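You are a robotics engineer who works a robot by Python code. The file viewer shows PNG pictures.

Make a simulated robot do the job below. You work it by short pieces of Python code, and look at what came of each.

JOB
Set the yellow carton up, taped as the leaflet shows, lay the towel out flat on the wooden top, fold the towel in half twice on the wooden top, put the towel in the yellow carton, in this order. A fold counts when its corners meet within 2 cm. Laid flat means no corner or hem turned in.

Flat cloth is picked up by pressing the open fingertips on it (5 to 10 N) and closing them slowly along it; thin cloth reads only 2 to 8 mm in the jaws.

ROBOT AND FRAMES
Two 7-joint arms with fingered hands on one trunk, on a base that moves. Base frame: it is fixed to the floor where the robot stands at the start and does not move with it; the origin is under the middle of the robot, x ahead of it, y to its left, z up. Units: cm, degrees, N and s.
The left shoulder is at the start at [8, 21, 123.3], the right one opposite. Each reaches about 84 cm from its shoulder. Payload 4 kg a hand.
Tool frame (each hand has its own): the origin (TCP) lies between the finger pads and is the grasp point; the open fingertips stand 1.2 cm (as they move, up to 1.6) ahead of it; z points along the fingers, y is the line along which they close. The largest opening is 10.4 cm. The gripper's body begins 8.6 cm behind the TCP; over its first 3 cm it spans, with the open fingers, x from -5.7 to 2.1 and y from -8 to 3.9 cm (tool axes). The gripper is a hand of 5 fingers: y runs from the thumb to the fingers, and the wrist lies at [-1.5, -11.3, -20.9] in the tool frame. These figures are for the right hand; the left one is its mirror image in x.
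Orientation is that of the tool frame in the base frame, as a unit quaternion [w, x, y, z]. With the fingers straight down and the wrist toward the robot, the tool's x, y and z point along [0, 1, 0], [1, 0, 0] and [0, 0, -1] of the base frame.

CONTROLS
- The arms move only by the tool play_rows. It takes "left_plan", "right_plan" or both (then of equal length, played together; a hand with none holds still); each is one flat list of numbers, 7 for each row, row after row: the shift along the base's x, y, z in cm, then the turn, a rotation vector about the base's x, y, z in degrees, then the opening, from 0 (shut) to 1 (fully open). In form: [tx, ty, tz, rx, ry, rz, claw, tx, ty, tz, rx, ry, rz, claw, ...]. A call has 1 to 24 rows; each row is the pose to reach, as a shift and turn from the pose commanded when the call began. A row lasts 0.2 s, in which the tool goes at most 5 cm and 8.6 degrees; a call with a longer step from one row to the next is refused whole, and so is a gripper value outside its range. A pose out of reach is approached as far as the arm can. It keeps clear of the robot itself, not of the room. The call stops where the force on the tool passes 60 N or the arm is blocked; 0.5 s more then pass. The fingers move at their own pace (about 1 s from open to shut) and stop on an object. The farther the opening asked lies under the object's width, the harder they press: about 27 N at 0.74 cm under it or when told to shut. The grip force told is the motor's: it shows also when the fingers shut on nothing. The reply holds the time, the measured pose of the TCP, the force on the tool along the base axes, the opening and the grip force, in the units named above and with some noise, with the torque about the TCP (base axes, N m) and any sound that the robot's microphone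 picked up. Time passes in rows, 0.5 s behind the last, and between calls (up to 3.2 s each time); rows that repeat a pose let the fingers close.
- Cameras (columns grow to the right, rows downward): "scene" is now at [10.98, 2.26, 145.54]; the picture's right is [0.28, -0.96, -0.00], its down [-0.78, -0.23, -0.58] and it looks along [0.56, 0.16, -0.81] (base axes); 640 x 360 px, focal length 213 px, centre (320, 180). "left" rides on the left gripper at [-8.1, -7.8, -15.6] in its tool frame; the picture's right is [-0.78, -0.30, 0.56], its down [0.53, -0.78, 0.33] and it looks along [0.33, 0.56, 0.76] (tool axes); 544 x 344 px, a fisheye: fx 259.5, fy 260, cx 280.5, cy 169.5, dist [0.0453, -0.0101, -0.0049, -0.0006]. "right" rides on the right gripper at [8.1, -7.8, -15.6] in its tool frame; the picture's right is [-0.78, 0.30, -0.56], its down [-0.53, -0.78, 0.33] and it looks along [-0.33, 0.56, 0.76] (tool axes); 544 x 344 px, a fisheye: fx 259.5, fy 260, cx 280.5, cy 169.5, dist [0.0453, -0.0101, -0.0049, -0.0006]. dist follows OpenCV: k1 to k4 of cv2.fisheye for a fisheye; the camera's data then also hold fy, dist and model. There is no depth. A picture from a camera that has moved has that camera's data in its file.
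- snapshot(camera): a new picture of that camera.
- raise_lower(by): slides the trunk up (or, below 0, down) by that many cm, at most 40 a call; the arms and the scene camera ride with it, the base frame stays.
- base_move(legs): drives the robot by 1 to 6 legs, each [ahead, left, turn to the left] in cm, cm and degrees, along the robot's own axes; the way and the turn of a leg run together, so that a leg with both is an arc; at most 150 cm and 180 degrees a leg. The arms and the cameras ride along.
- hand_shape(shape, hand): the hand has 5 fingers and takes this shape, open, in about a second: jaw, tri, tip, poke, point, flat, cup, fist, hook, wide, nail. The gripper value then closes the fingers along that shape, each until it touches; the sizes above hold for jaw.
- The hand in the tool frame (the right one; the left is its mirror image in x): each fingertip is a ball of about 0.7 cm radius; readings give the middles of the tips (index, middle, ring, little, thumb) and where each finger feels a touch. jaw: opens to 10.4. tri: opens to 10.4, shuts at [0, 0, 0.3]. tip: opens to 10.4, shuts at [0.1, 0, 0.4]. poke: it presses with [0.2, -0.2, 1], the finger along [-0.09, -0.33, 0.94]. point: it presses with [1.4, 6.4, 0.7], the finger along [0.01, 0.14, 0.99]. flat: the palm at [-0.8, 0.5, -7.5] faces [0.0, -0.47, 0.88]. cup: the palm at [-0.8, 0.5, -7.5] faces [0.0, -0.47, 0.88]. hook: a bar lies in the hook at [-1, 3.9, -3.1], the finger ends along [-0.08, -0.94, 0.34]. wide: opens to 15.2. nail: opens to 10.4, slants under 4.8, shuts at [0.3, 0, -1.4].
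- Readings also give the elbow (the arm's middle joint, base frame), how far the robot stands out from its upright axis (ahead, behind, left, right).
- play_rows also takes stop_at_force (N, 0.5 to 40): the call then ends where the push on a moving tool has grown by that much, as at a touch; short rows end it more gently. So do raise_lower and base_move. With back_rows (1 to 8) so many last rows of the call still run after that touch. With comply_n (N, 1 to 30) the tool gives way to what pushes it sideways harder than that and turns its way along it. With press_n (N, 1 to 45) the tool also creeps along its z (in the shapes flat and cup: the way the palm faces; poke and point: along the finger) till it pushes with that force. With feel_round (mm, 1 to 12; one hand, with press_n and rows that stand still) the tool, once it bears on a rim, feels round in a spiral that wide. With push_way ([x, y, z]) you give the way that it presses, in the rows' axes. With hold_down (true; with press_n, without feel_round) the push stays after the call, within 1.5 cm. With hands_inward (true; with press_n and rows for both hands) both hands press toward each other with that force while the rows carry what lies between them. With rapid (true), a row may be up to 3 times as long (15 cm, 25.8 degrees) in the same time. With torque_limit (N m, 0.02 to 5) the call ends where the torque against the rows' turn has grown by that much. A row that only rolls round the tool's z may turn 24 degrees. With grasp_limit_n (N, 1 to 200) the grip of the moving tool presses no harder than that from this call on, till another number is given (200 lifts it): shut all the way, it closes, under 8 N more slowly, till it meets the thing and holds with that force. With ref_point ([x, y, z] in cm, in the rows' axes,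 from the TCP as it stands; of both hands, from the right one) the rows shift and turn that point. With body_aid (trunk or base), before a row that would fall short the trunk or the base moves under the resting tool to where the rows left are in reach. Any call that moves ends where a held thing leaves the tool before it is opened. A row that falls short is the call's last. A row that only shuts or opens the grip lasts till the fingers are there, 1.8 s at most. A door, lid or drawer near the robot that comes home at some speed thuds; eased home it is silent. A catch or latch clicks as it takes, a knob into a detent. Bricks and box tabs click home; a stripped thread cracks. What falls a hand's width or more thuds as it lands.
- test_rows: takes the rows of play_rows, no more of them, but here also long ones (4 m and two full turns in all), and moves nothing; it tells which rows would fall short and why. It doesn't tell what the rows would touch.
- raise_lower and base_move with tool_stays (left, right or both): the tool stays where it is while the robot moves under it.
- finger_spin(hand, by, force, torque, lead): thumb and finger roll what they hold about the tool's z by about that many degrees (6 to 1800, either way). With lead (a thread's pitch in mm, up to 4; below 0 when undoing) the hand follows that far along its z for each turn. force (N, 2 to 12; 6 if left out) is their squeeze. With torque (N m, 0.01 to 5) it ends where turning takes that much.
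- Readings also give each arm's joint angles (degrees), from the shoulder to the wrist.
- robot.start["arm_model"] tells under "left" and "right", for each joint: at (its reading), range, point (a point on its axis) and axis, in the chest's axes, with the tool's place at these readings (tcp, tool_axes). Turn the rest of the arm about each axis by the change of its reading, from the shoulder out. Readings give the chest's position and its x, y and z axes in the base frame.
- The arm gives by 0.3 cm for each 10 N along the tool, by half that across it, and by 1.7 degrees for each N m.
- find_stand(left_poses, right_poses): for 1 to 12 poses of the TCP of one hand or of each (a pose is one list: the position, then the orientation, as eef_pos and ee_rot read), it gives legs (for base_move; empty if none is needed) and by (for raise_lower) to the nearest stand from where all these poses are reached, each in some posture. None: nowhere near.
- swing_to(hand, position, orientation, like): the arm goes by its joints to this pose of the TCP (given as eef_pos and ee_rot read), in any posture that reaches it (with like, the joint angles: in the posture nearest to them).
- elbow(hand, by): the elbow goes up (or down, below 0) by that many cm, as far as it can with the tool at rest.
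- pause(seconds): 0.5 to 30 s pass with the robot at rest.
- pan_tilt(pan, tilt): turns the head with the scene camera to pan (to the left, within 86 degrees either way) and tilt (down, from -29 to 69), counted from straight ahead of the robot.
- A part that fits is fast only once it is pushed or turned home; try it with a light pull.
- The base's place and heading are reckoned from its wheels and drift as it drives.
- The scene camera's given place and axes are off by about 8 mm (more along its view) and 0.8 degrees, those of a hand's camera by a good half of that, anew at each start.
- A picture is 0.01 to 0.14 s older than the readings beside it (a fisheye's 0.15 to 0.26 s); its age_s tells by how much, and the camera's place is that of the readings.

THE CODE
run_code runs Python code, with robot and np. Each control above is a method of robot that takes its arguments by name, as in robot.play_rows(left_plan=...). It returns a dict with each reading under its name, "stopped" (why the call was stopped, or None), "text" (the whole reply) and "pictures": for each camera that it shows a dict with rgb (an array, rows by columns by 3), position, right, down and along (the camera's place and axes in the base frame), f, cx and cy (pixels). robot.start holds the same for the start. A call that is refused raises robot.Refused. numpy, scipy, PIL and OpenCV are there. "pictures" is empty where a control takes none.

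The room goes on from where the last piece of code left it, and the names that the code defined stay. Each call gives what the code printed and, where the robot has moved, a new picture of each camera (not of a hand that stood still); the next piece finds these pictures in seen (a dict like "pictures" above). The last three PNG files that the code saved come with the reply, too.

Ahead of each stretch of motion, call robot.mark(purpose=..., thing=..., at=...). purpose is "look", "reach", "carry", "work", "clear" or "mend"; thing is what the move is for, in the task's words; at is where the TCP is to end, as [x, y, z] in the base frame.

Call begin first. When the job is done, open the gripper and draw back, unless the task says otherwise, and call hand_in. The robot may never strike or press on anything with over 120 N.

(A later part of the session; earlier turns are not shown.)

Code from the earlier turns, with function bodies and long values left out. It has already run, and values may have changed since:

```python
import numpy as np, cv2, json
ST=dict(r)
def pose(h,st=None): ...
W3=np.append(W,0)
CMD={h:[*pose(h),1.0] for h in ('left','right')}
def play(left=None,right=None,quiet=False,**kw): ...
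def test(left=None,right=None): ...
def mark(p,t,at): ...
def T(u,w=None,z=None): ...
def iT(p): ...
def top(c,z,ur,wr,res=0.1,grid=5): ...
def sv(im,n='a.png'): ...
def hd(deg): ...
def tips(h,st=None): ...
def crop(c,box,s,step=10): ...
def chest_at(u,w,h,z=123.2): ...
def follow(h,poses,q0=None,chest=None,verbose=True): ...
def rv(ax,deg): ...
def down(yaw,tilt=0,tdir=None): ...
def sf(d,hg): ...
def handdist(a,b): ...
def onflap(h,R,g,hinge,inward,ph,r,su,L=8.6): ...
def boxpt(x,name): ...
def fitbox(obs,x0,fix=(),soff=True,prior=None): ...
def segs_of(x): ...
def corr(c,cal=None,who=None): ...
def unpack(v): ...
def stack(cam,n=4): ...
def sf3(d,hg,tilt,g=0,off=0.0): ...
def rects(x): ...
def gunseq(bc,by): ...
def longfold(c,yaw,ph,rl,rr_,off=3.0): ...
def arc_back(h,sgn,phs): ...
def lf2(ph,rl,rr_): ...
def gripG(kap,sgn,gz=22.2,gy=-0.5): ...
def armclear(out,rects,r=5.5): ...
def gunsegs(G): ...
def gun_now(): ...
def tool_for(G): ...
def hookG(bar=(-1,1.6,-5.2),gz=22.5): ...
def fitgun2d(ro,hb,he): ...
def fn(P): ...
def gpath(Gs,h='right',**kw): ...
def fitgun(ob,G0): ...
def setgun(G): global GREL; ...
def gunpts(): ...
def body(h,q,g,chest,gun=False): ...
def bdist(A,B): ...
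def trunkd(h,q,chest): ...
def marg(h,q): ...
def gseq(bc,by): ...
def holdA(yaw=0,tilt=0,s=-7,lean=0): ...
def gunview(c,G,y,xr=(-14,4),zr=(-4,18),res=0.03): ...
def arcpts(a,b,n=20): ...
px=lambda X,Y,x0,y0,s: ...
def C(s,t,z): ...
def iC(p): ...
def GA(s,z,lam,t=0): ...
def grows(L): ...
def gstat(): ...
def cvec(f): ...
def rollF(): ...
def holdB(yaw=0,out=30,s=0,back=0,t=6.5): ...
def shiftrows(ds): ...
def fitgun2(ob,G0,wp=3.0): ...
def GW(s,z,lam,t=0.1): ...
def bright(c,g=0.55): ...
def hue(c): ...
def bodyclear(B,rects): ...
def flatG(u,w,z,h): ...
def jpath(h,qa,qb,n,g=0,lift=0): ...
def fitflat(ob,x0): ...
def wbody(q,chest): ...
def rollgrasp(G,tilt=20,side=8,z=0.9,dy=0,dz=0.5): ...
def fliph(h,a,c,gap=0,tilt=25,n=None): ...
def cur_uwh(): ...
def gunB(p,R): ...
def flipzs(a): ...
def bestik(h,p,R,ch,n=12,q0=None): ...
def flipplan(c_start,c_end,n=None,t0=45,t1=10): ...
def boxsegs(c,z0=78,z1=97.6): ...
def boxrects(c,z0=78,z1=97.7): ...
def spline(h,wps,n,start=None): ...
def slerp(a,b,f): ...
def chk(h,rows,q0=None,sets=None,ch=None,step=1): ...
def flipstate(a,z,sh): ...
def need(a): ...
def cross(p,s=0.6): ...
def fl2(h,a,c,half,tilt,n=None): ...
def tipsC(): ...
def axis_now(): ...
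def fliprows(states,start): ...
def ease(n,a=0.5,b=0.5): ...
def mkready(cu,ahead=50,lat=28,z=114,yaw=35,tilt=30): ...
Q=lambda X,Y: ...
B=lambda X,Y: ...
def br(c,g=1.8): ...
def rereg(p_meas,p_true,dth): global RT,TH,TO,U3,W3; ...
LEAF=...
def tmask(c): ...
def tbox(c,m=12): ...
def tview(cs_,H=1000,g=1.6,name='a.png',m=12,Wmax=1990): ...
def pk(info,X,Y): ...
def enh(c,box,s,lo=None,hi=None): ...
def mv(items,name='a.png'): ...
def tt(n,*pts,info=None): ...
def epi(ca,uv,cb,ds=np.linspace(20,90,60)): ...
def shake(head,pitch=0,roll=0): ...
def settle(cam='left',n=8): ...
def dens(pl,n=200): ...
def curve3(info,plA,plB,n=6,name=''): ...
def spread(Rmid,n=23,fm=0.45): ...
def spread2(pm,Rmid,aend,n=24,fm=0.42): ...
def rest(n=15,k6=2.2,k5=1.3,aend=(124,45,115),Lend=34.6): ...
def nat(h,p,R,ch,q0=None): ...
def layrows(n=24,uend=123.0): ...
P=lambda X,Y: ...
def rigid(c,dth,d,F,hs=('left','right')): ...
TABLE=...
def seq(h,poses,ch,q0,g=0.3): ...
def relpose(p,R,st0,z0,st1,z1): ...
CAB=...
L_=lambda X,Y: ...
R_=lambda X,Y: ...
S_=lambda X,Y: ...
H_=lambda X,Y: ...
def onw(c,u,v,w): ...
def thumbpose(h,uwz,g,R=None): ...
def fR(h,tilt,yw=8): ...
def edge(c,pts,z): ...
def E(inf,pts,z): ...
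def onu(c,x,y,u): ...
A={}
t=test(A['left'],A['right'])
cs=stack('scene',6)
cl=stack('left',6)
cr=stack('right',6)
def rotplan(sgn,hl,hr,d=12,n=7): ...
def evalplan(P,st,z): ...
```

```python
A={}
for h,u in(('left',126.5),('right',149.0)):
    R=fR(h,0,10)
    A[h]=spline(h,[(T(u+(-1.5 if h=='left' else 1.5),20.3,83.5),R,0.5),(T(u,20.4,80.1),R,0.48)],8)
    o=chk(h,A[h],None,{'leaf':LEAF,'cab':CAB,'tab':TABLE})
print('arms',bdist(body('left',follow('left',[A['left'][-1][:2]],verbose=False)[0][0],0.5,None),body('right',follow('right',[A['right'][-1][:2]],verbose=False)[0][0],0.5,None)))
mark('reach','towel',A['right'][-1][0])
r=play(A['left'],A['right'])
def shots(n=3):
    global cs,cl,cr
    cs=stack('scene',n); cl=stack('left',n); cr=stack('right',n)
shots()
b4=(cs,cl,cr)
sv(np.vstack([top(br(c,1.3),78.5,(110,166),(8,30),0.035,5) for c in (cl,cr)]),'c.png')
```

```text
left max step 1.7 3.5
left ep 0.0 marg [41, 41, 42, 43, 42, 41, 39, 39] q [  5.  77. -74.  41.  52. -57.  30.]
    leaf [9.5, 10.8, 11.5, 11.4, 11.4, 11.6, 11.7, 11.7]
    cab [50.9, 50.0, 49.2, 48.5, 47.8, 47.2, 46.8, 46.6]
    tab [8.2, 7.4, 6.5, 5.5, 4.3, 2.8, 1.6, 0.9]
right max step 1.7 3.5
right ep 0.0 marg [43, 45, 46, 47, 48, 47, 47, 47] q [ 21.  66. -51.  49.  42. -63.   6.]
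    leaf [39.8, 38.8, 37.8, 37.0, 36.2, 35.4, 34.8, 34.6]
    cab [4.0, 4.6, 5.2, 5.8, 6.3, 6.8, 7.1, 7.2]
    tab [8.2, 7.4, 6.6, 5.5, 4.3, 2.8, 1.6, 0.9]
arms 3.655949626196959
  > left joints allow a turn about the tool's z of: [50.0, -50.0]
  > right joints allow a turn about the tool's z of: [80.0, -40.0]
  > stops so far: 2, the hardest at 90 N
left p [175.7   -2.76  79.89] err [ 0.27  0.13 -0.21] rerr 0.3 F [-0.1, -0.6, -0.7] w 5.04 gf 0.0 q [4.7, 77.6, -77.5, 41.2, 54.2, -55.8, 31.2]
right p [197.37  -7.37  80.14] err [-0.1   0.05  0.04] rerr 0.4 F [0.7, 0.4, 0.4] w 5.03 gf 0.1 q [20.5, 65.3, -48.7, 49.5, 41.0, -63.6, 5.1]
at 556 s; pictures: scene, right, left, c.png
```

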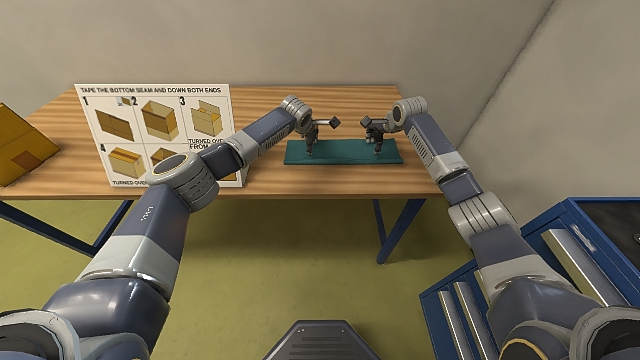

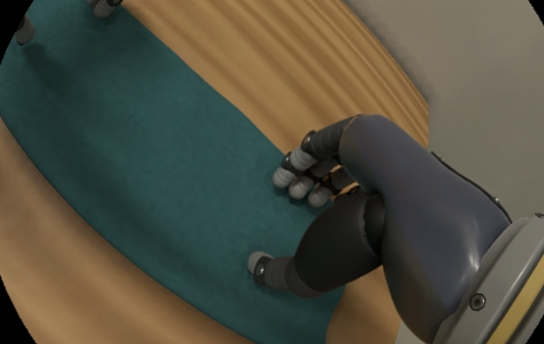

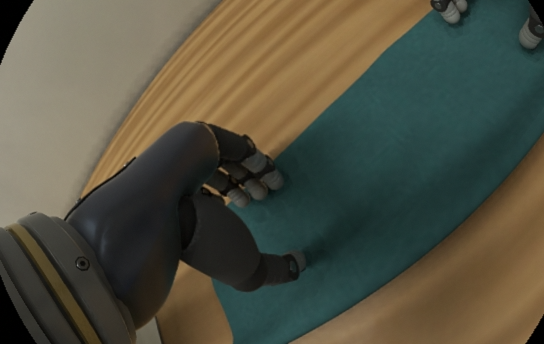

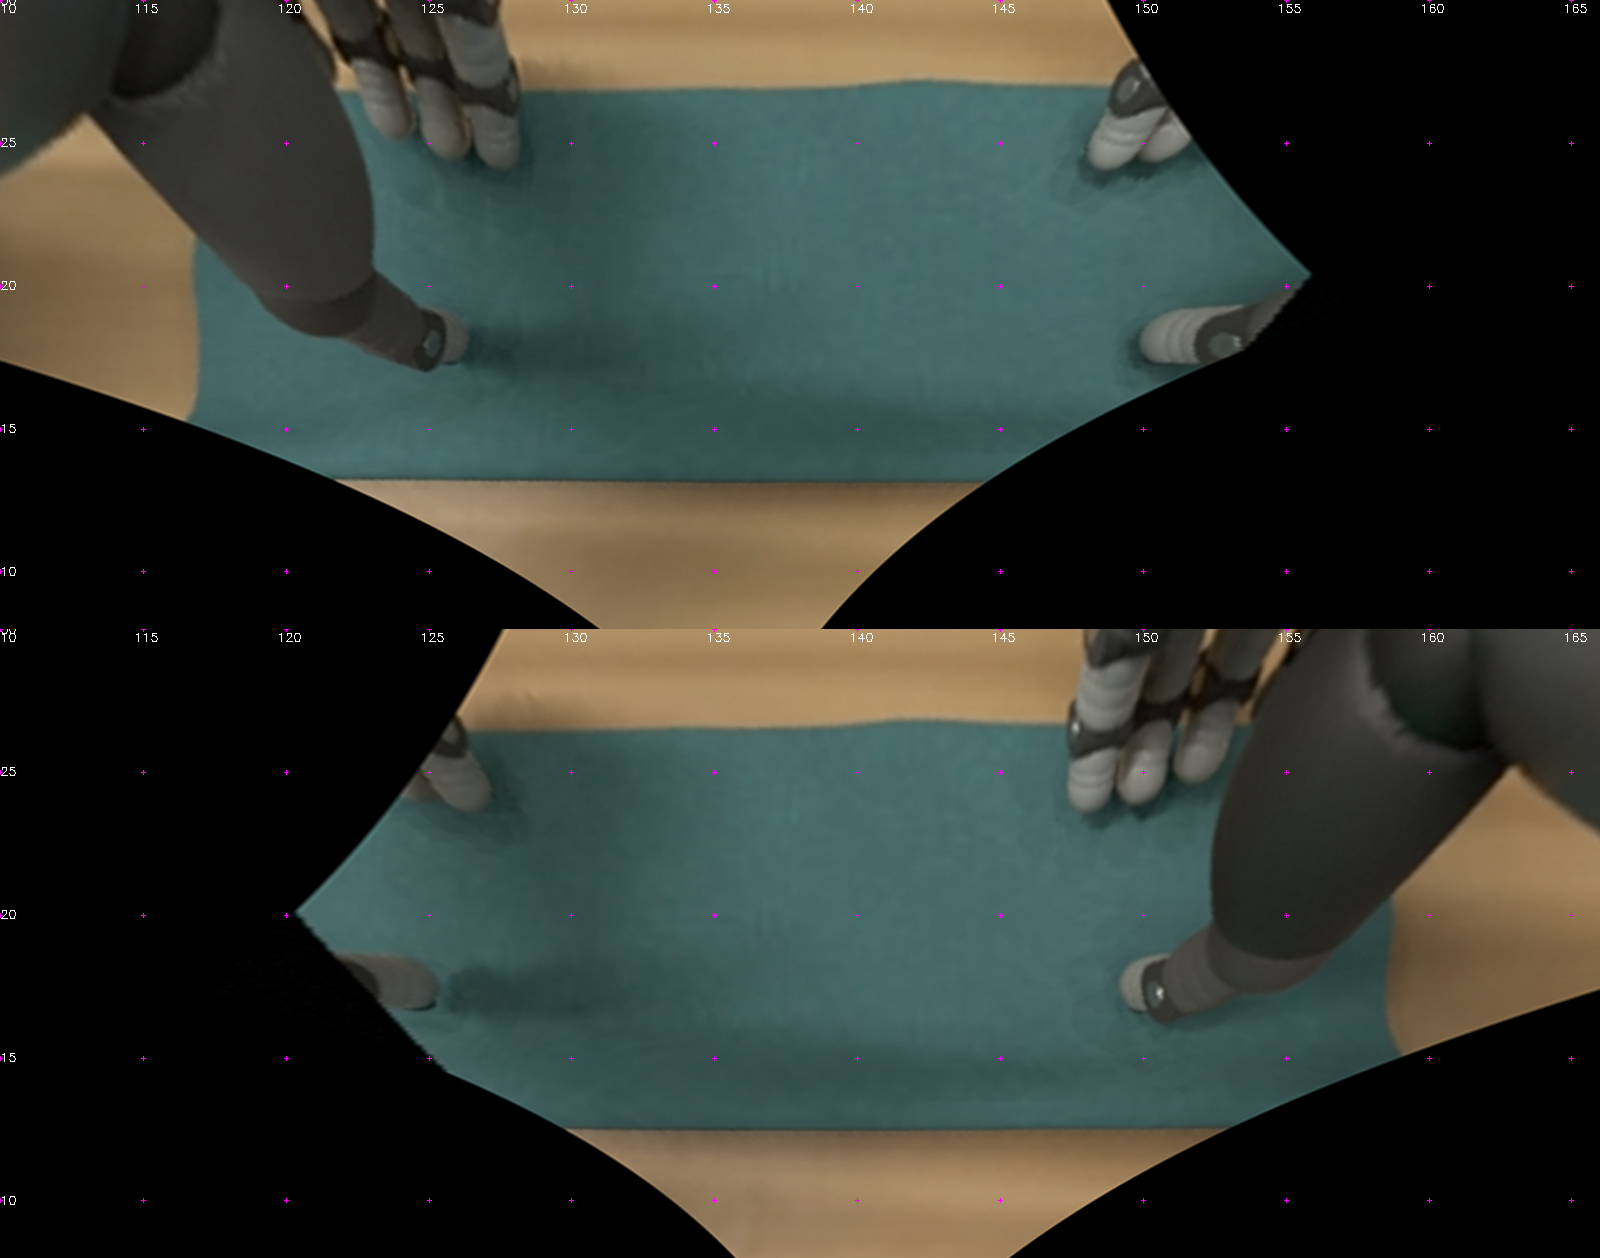

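```python
F=[0,0,0,0,0,0.12,0.32,0.55,0.78,0.94,1,1]
A=rigid((137.7,19.5),0,(0,-1.4),F)
mark('work','towel',A['right'][-1][0])
r=play(A['left'],A['right'],press_n=2)
print(iT(pose('left')[0]),iT(pose('right')[0]))
shots()
sv(np.vstack([top(br(c,1.3),78.5,(110,166),(8,30),0.035,5) for c in (cl,cr)]),'c.png')
sv(np.vstack([top(br(c,1.3),78.5,(110,166),(8,30),0.035,5) for c in (b4[0],cs)]),'b.png')
```

```text
> left joints allow a turn about the tool's z of: [50.0, -60.0]
  > right joints allow a turn about the tool's z of: [80.0, -50.0]
  > stops so far: 2, the hardest at 90 N
left p [175.38  -4.2   79.52] err [0. 0. 0.] rerr 0.0 F [0.6, 0.4, 2.2] w 5.03 gf 0.0 q [7.2, 76.1, -78.3, 46.7, 51.9, -56.7, 34.6]
right p [197.19  -8.7   79.37] err [0. 0. 0.] rerr 0.0 F [-0.6, 1.9, 2.1] w 5.02 gf 0.0 q [22.5, 62.4, -49.3, 54.2, 39.5, -64.4, 6.4]
[126.71  19.11  79.52] [148.98  19.09  79.37]
at 559 s; pictures: scene, right, left, c.png, b.png
```

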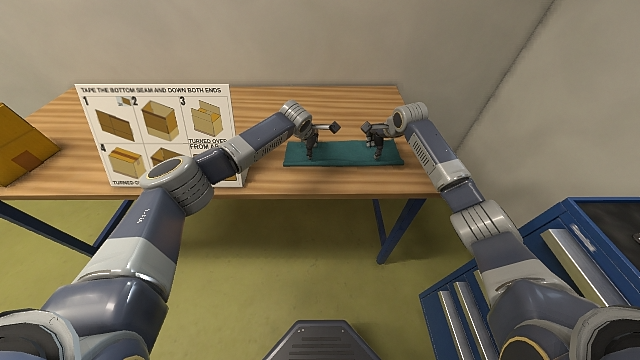

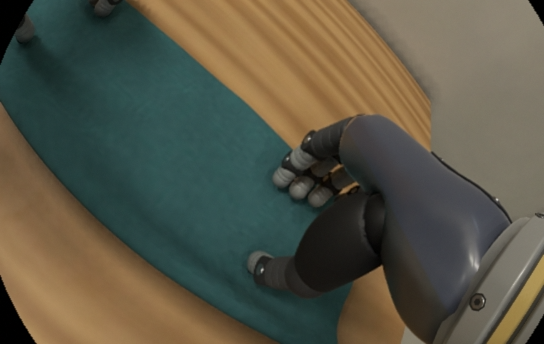

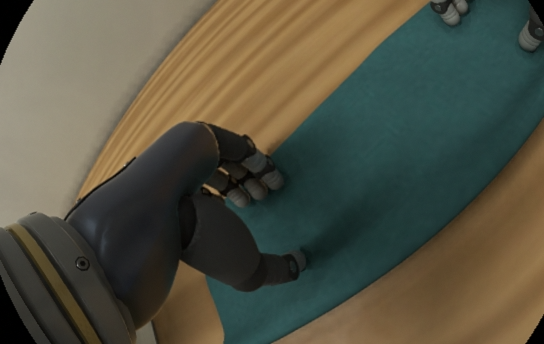

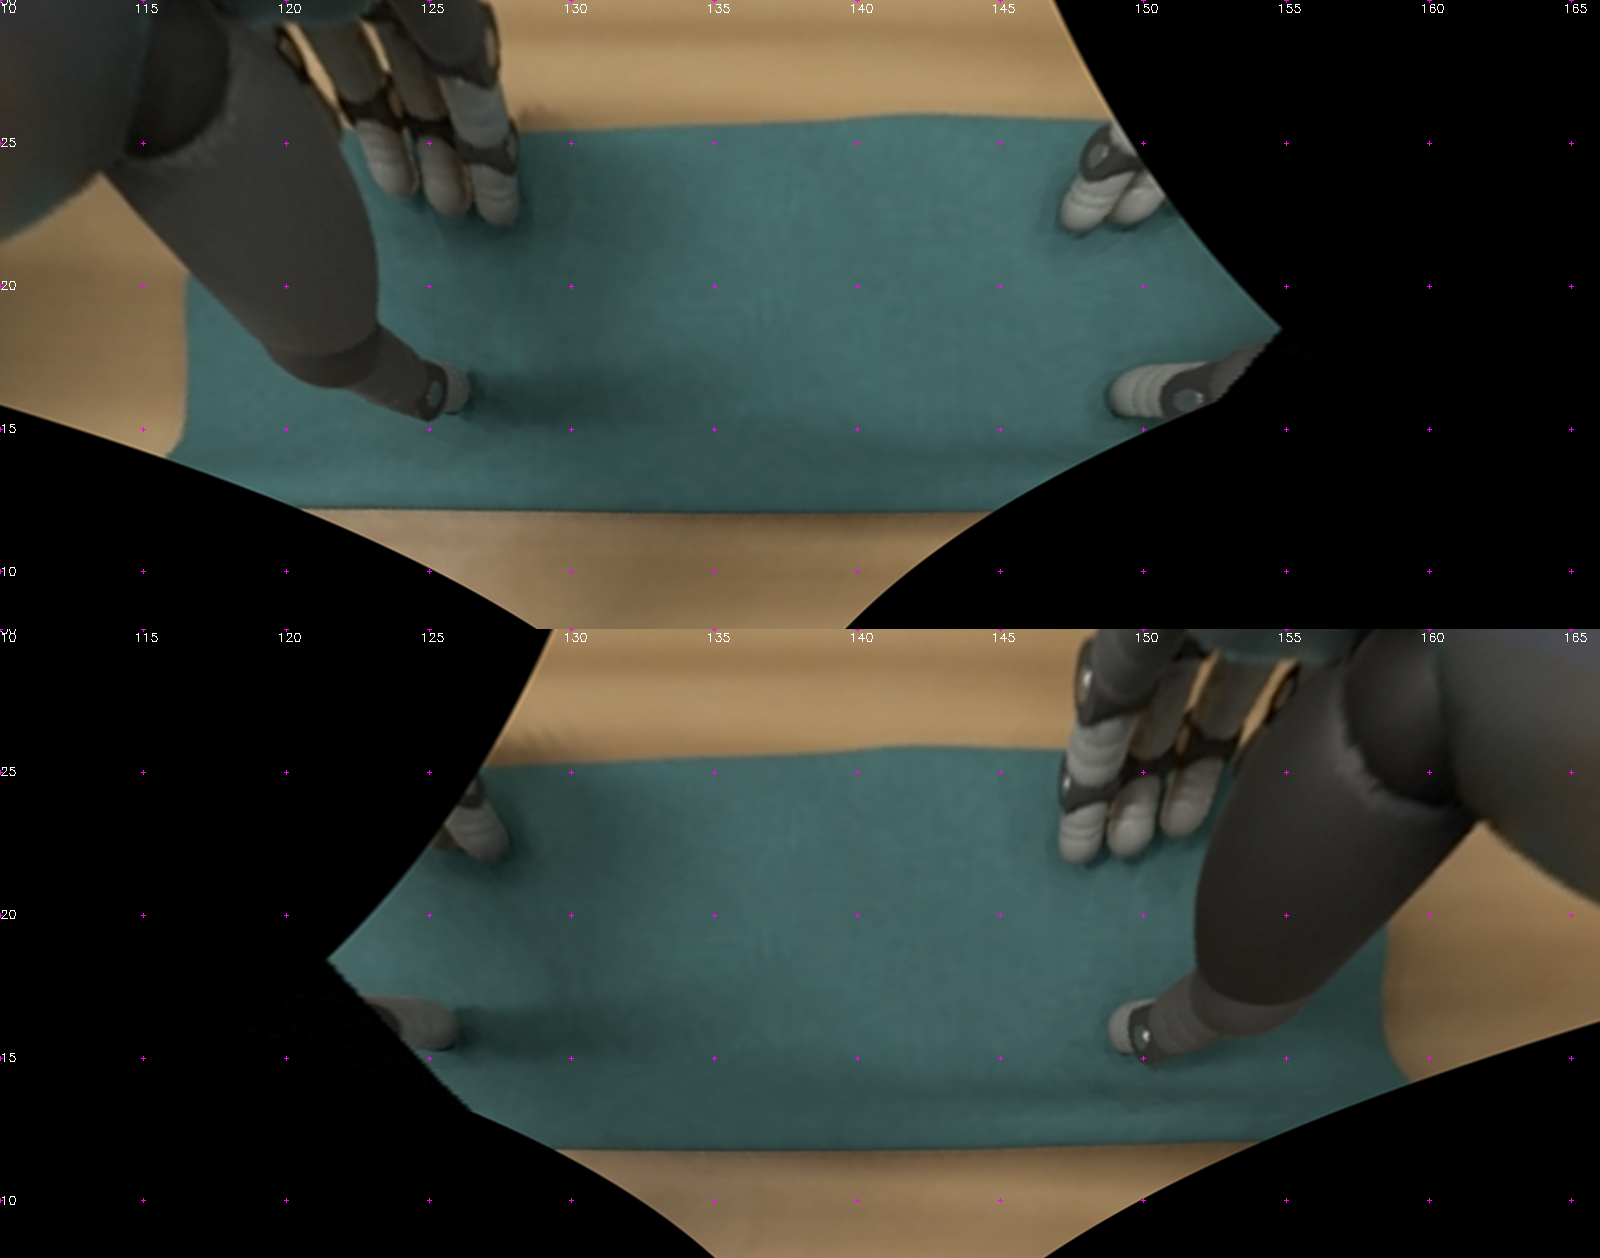

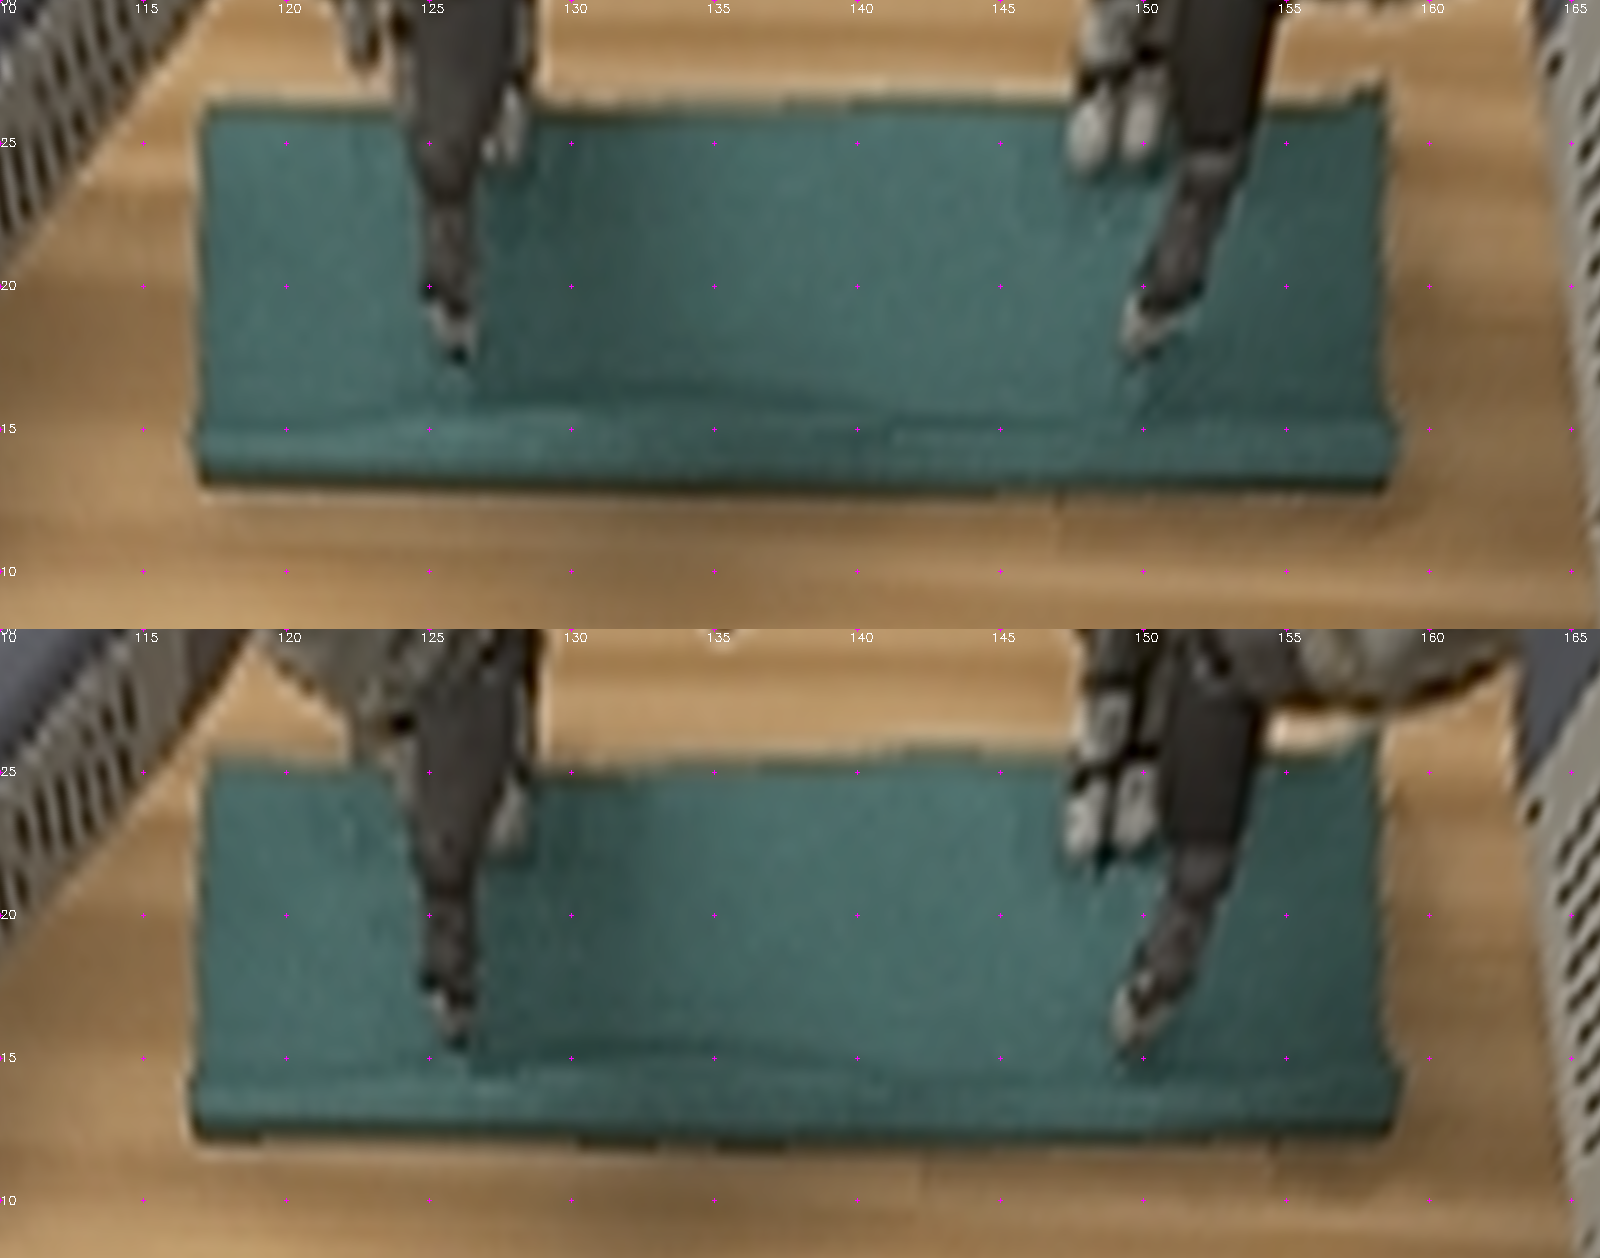

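```python
def wedge(c,z,us,wr,res=0.02):
    out=[]
    for u in us:
        im=top(c,z,(u-0.6,u+0.6),wr,res,0).astype(float); pr=(im[...,1]-im[...,0]).mean(1)/(im[...,1]+im[...,0]+8).mean(1)
        if (im.sum(2)<6).any(): out.append(np.nan); continue
        a,b=pr[:10].mean(),pr[-10:].mean(); f=np.clip((pr-a)/(b-a),0,1); out.append(wr[1]-res*(1-f).sum())
    return np.array(out).round(2)
us=[119,130,134,138,142,146,156]
for k,(c0_,c1_) in enumerate(zip(b4,(cs,cl,cr))):
    h0,h1=wedge(c0_,78.6,us,(24,28.5)),wedge(c1_,78.6,us,(23.5,28)); k0,k1=wedge(c0_,78.7,us,(11,14.5)),wedge(c1_,78.7,us,(10.2,13.7))
    print(c1_['who'],'hem',h1,'d',h1-h0,'\n   crease',k1,'d',k1-k0,'\n   slip',2*((h1-h0)-(k1-k0)))
```

```text
scene hem [25.12 24.7  25.06 25.19 25.54 25.46 25.36] d [-1.1  -1.21 -1.13 -1.07 -0.92 -0.84 -0.78] 
   crease [12.13 12.03 11.93 11.92 11.91 11.87 12.16] d [-0.85 -0.91 -0.96 -0.89 -0.71 -0.82 -0.56] 
   slip [-0.5  -0.6  -0.34 -0.36 -0.42 -0.04 -0.44]
left hem [24.64 25.31 25.49 25.64 25.92 25.85   nan] d [-0.45 -1.4  -1.31 -1.12 -1.18 -1.11   nan] 
   crease [  nan 12.12 12.02 12.02   nan   nan   nan] d [  nan -1.04 -1.1  -1.12   nan   nan   nan] 
   slip [  nan -0.72 -0.42  0.     nan   nan   nan]
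right hem [  nan 25.17 25.37 25.52 25.81 25.78 27.05] d [  nan -1.19 -1.14 -0.96 -0.95 -0.86  1.11] 
   crease [  nan   nan 11.75 11.72 11.79 11.87   nan] d [  nan   nan -0.76 -0.75 -0.72 -0.64   nan] 
   slip [  nan   nan -0.76 -0.42 -0.46 -0.44   nan]
at 559 s; pictures: none, as the robot has not moved
```

```python
shots(8)
def enhtop(c,z,ur,wr,res=0.035,sig=4,k=6):
    im=top(c,z,ur,wr,res,0); g=im.astype(np.float32)[...,1]; m=tmask({'rgb':im}).astype(np.float32)
    m=cv2.erode(m,np.ones((7,7)))
    s=cv2.GaussianBlur(g*m,(0,0),sigmaX=sig*4,sigmaY=sig/2)/np.maximum(cv2.GaussianBlur(m,(0,0),sigmaX=sig*4,sigmaY=sig/2),1e-3)
    mu=np.median(g[m>0]); o=np.clip(128+(s-mu)*k,0,255); o=np.where(m[...,None]>0,np.repeat(o[...,None],3,2),im).astype(np.uint8)
    for w in range(int(np.ceil(wr[0])),int(wr[1])+1):
        y=int((wr[1]-w)/res); cv2.line(o,(0,y),(15,y),(255,0,255),1); cv2.putText(o,str(w),(18,y+4),0,0.4,(255,255,255),1)
    return o
sv(np.vstack([enhtop(c,78.6,(112,162),(10,28)) for c in (cl,cr,cs)]),'c.png')
```

```text
at 559 s; pictures: c.png
```

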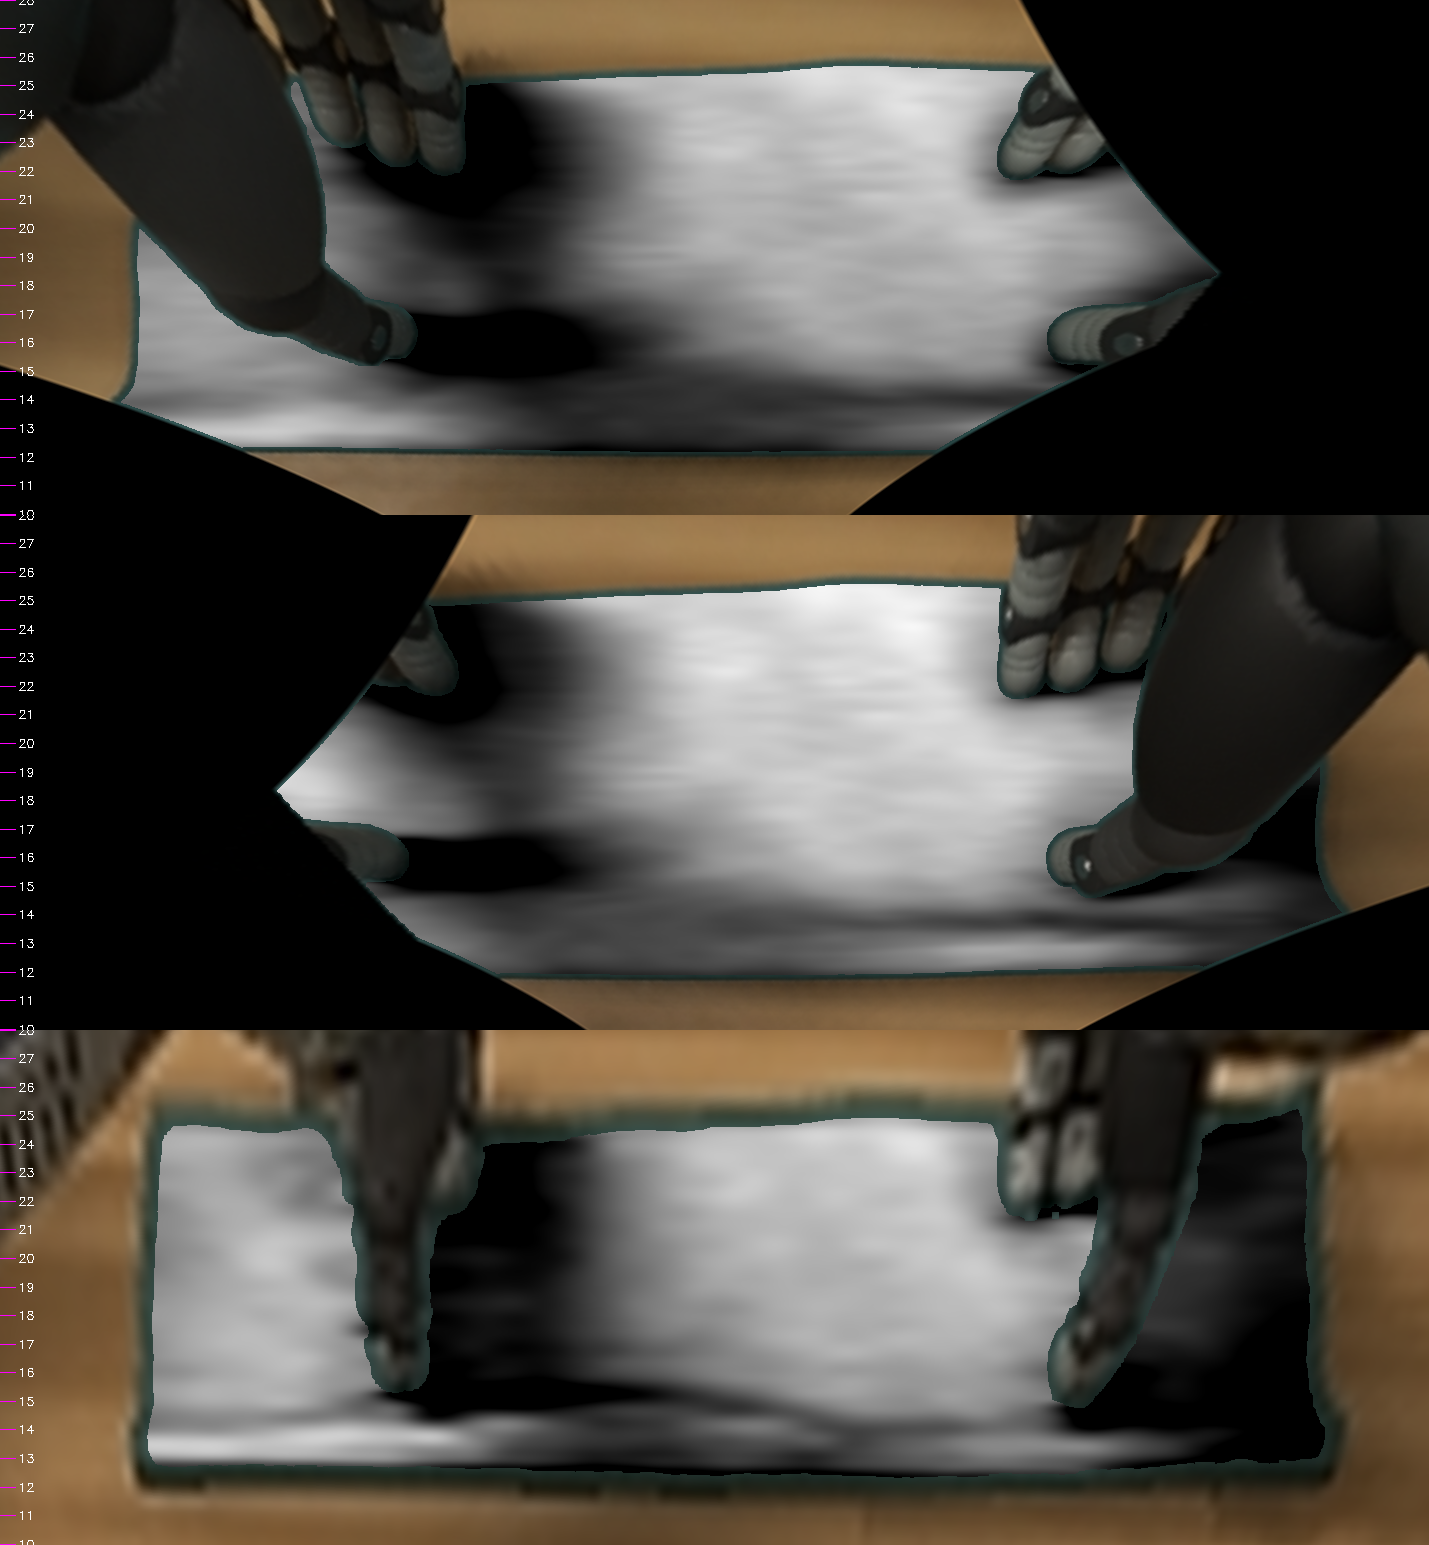

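```python
b4=(cs,cl,cr)
F=[0.12,0.32,0.55,0.78,0.94,1]
A=rigid((137.7,19.5),0,(0,-1.5),F)
mark('work','towel',A['right'][-1][0])
r=play(A['left'],A['right'],press_n=2)
print(iT(pose('left')[0]),iT(pose('right')[0]))
shots(5)
sv(np.vstack([top(br(c,1.3),78.5,(110,166),(8,28),0.035,5) for c in (cl,cr,cs)]),'c.png')
us=[119,130,134,138,142,146,156]
for k,(c0_,c1_) in enumerate(zip(b4,(cs,cl,cr))):
    h0,h1=wedge(c0_,78.6,us,(23.5,28)),wedge(c1_,78.6,us,(22,26.5)); k0,k1=wedge(c0_,78.7,us,(10.5,13.7)),wedge(c1_,78.7,us,(9.4,12.7))
    print(c1_['who'],'hem',h1,'d',h1-h0,'\n   crease',k1,'d',k1-k0,'\n   slip',2*((h1-h0)-(k1-k0)),'width',h1-k1)
```

```text
> left joints allow a turn about the tool's z of: [60.0, -60.0]
  > right joints allow a turn about the tool's z of: [90.0, -60.0]
  > stops so far: 2, the hardest at 90 N
left p [175.05  -5.58  79.41] err [0. 0. 0.] rerr 0.0 F [0.0, 0.2, 1.7] w 5.02 gf 0.1 q [9.6, 75.3, -79.0, 52.4, 49.9, -58.6, 37.8]
right p [196.83 -10.05  79.37] err [0. 0. 0.] rerr 0.0 F [-0.2, 1.0, 1.8] w 5.01 gf 0.0 q [24.6, 60.3, -49.8, 59.4, 38.3, -66.4, 7.9]
[126.67  17.69  79.41] [148.9   17.69  79.37]
scene hem [23.48 23.23 23.48 23.71 24.05 23.9  23.99] d [-1.65 -1.48 -1.62 -1.51 -1.52 -1.53 -1.38] 
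   crease [10.68 10.47 10.62 10.44 10.45 10.5  10.78] d [-1.47 -1.58 -1.31 -1.49 -1.45 -1.37 -1.34] 
   slip [-0.36  0.2  -0.62 -0.04 -0.14 -0.32 -0.08] width [12.8  12.76 12.86 13.27 13.6  13.4  13.21]
left hem [22.45 23.98 24.23 24.4  24.7  24.59   nan] d [-1.52 -1.32 -1.26 -1.24 -1.22 -1.26   nan] 
   crease [  nan 10.82 10.75 10.8  10.84   nan   nan] d [  nan -1.3  -1.27 -1.22   nan   nan   nan] 
   slip [  nan -0.04  0.02 -0.04   nan   nan   nan] width [  nan 13.16 13.48 13.6  13.86   nan   nan]
right hem [  nan 23.93 24.18 24.34 24.65 24.56 23.63] d [  nan -1.25 -1.19 -1.19 -1.17 -1.21 -3.5 ] 
   crease [  nan   nan 10.46 10.48 10.49 10.56   nan] d [  nan   nan -1.28 -1.26 -1.3  -1.31   nan] 
   slip [ nan  nan 0.18 0.14 0.26 0.2   nan] width [  nan   nan 13.72 13.86 14.16 14.     nan]
at 560 s; pictures: scene, right, left, c.png
```

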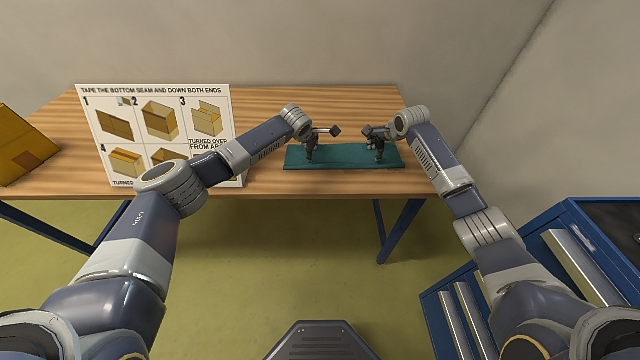

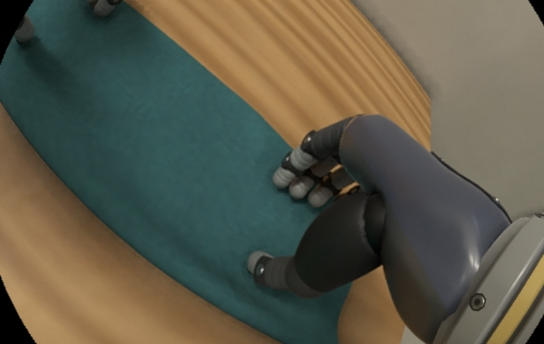

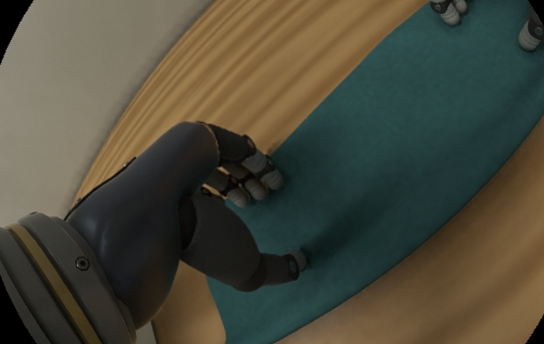

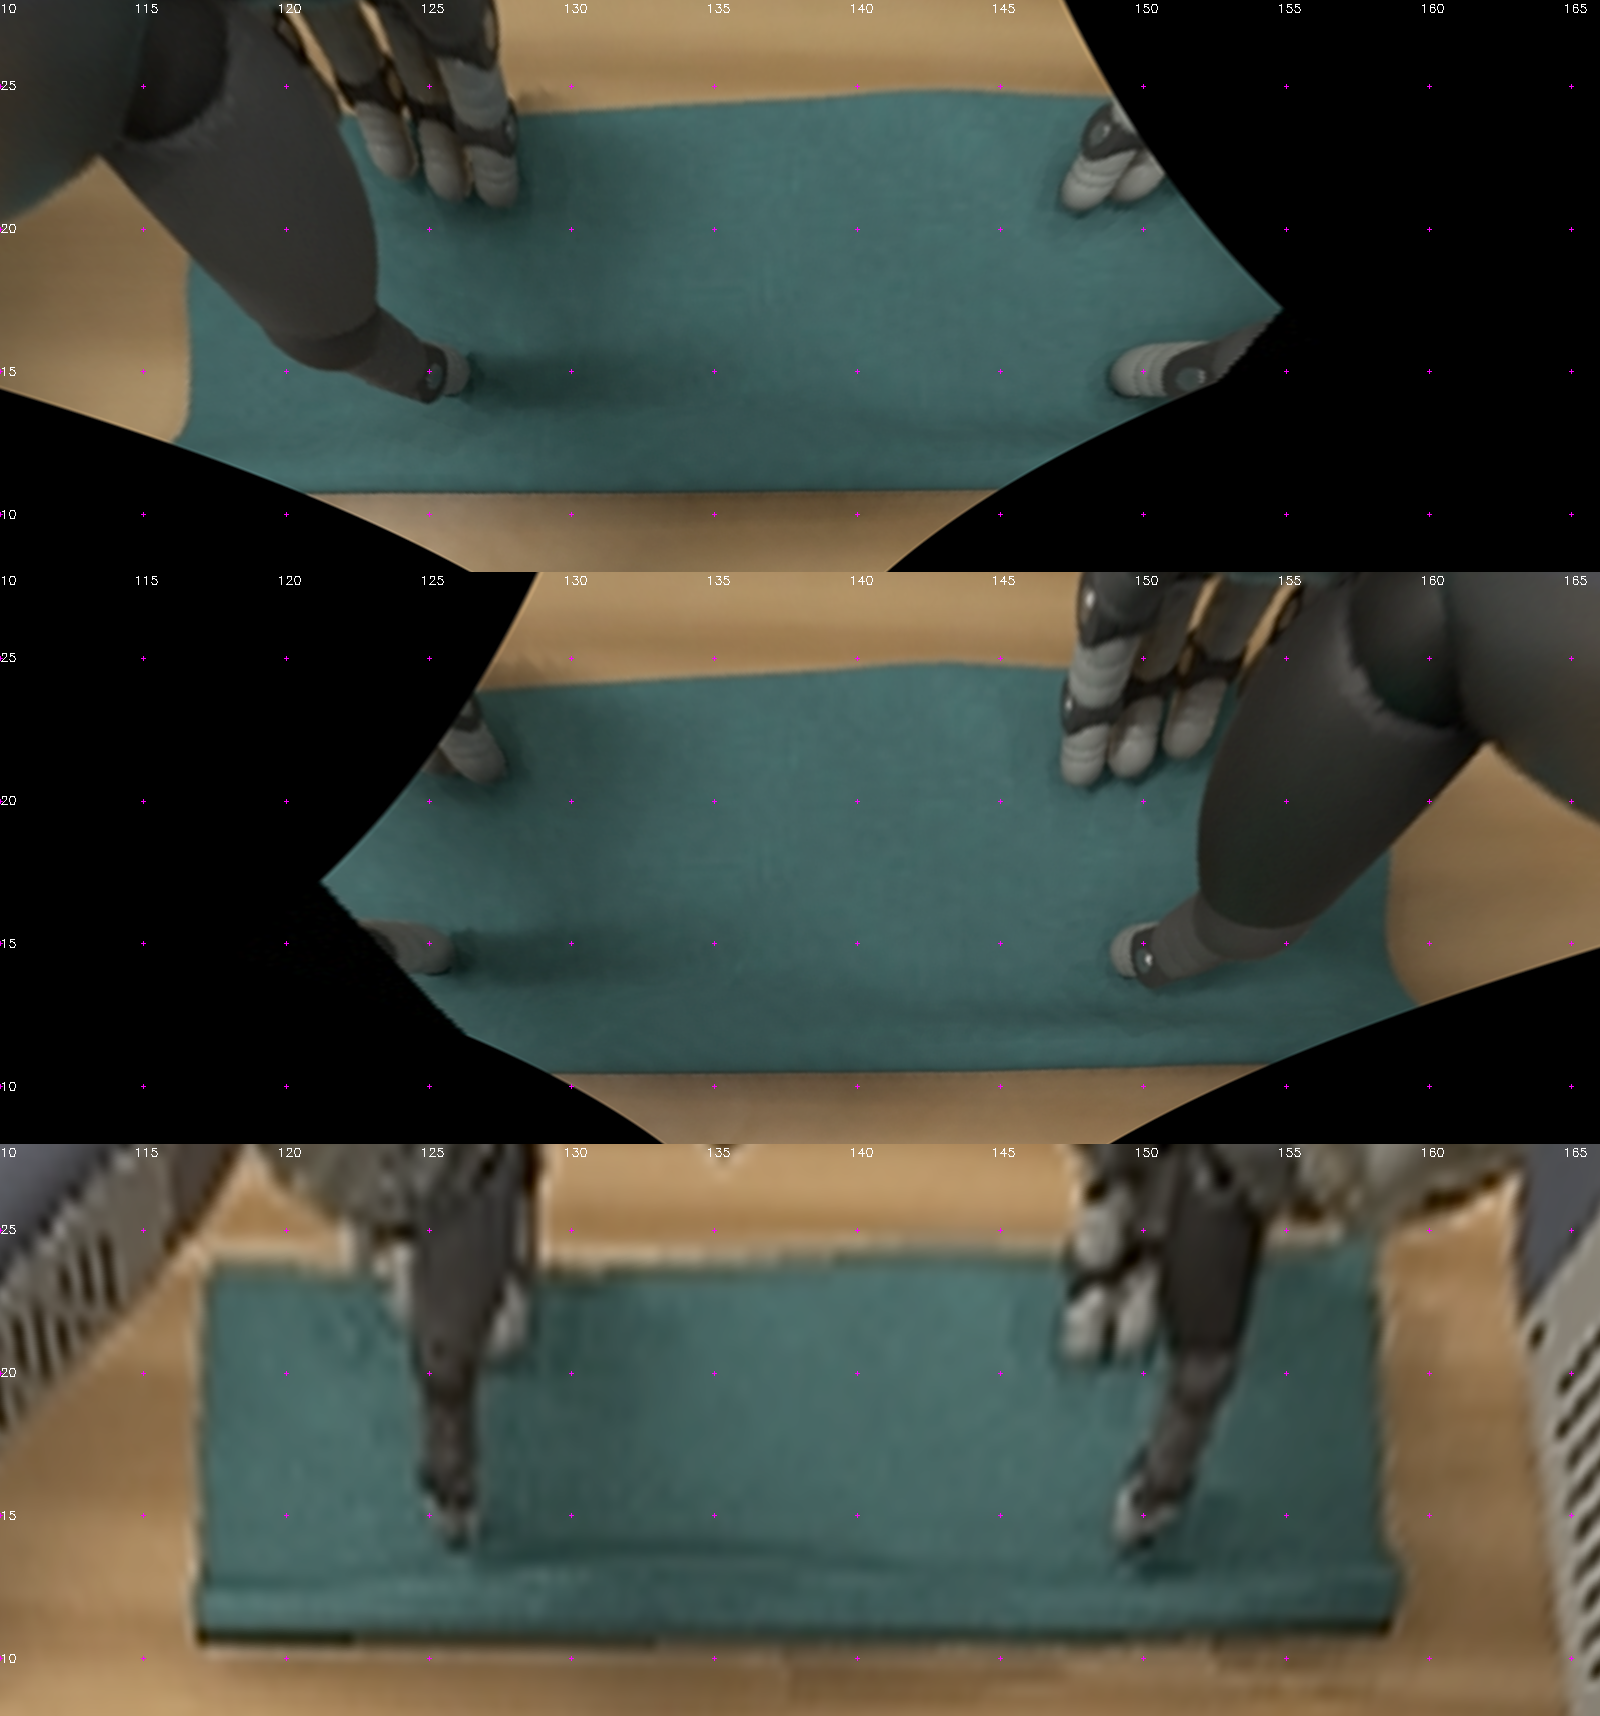

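```python
A={}
for h,u in(('left',126.0),('right',150.8)):
    R=fR(h,0,3); p=iT(CMD[h][0])
    A[h]=spline(h,[(T(p[0],p[1]-0.3,81.0),CMD[h][1],0.48),(T((u+p[0])/2,14.5,81.7),fR(h,0,6),0.48),(T(u,11.9,81.0),R,0.48),(T(u,11.4,79.9),R,0.48)],9)
    o=chk(h,A[h]+[(T(u,8.4,79.9),R,0.48)],None,{'leaf':LEAF,'cab':CAB,'tab':TABLE})
mark('reach','towel',A['right'][-1][0])
r=play(A['left'],A['right'])
for h in A: print(np.array([iT(t) for t in tips(h)]).round(2).tolist())
print(iT(ST['right_elbow']),ST['stands out'])
shots(5); b4=(cs,cl,cr)
sv(np.vstack([top(br(c,1.3),78.5,(110,166),(6,26),0.035,5) for c in (cl,cr,cs)]),'c.png')
```

```text
left max step 1.3 1.8
left ep 0.0 marg [48, 48, 48, 48, 47, 45, 44, 44, 45, 41] q [ 19.  70. -81.  80.  38. -74.  58.]
    leaf [12.6, 13.0, 13.5, 14.1, 14.7, 15.2, 15.2, 15.2, 15.2, 15.4]
    cab [45.1, 44.9, 44.5, 44.0, 43.4, 43.0, 42.6, 42.5, 42.4, 41.4]
    tab [0.9, 1.9, 2.4, 2.6, 2.5, 2.4, 1.9, 1.2, 0.7, 0.7]
right max step 1.4 1.9
right ep 0.0 marg [48, 47, 45, 43, 41, 40, 39, 40, 40, 37] q [ 39.  50. -57.  87.  30. -78.  22.]
    leaf [34.8, 34.9, 35.0, 35.2, 35.6, 35.9, 36.2, 36.3, 36.2, 36.9]
    cab [6.4, 6.1, 5.6, 5.1, 4.5, 4.0, 3.7, 3.6, 3.5, 2.9]
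    tab [0.9, 1.9, 2.4, 2.6, 2.5, 2.4, 2.0, 1.2, 0.7, 0.7]
  > left joints allow a turn about the tool's z of: [100.0, -90.0]
  > right joints allow a turn about the tool's z of: [120.0, -100.0]
  > stops so far: 2, the hardest at 90 N
left p [173.23 -11.84  79.79] err [ 0.1  -0.23 -0.11] rerr 0.2 F [0.0, 0.0, -0.7] w 5.02 gf 0.1 q [16.8, 73.2, -82.0, 72.5, 41.6, -69.9, 55.9]
right p [197.55 -16.76  79.82] err [ 0.12 -0.16 -0.08] rerr 0.3 F [0.1, -0.4, 0.4] w 4.99 gf 0.0 q [33.6, 51.7, -51.7, 80.0, 29.3, -76.7, 18.9]
[[126.94, 14.36, 79.35], [125.12, 14.5, 79.38], [123.59, 14.65, 79.77], [122.02, 14.82, 81.1], [126.01, 7.91, 79.55]]
[[150.15, 14.45, 79.39], [151.96, 14.58, 79.36], [153.59, 14.65, 79.76], [155.15, 14.92, 81.04], [151.18, 8.01, 79.56]]
[164.57 -25.34  88.1 ] [69.0, 27.0, 38.2, 42.2]
at 563 s; pictures: scene, right, left, c.png
```

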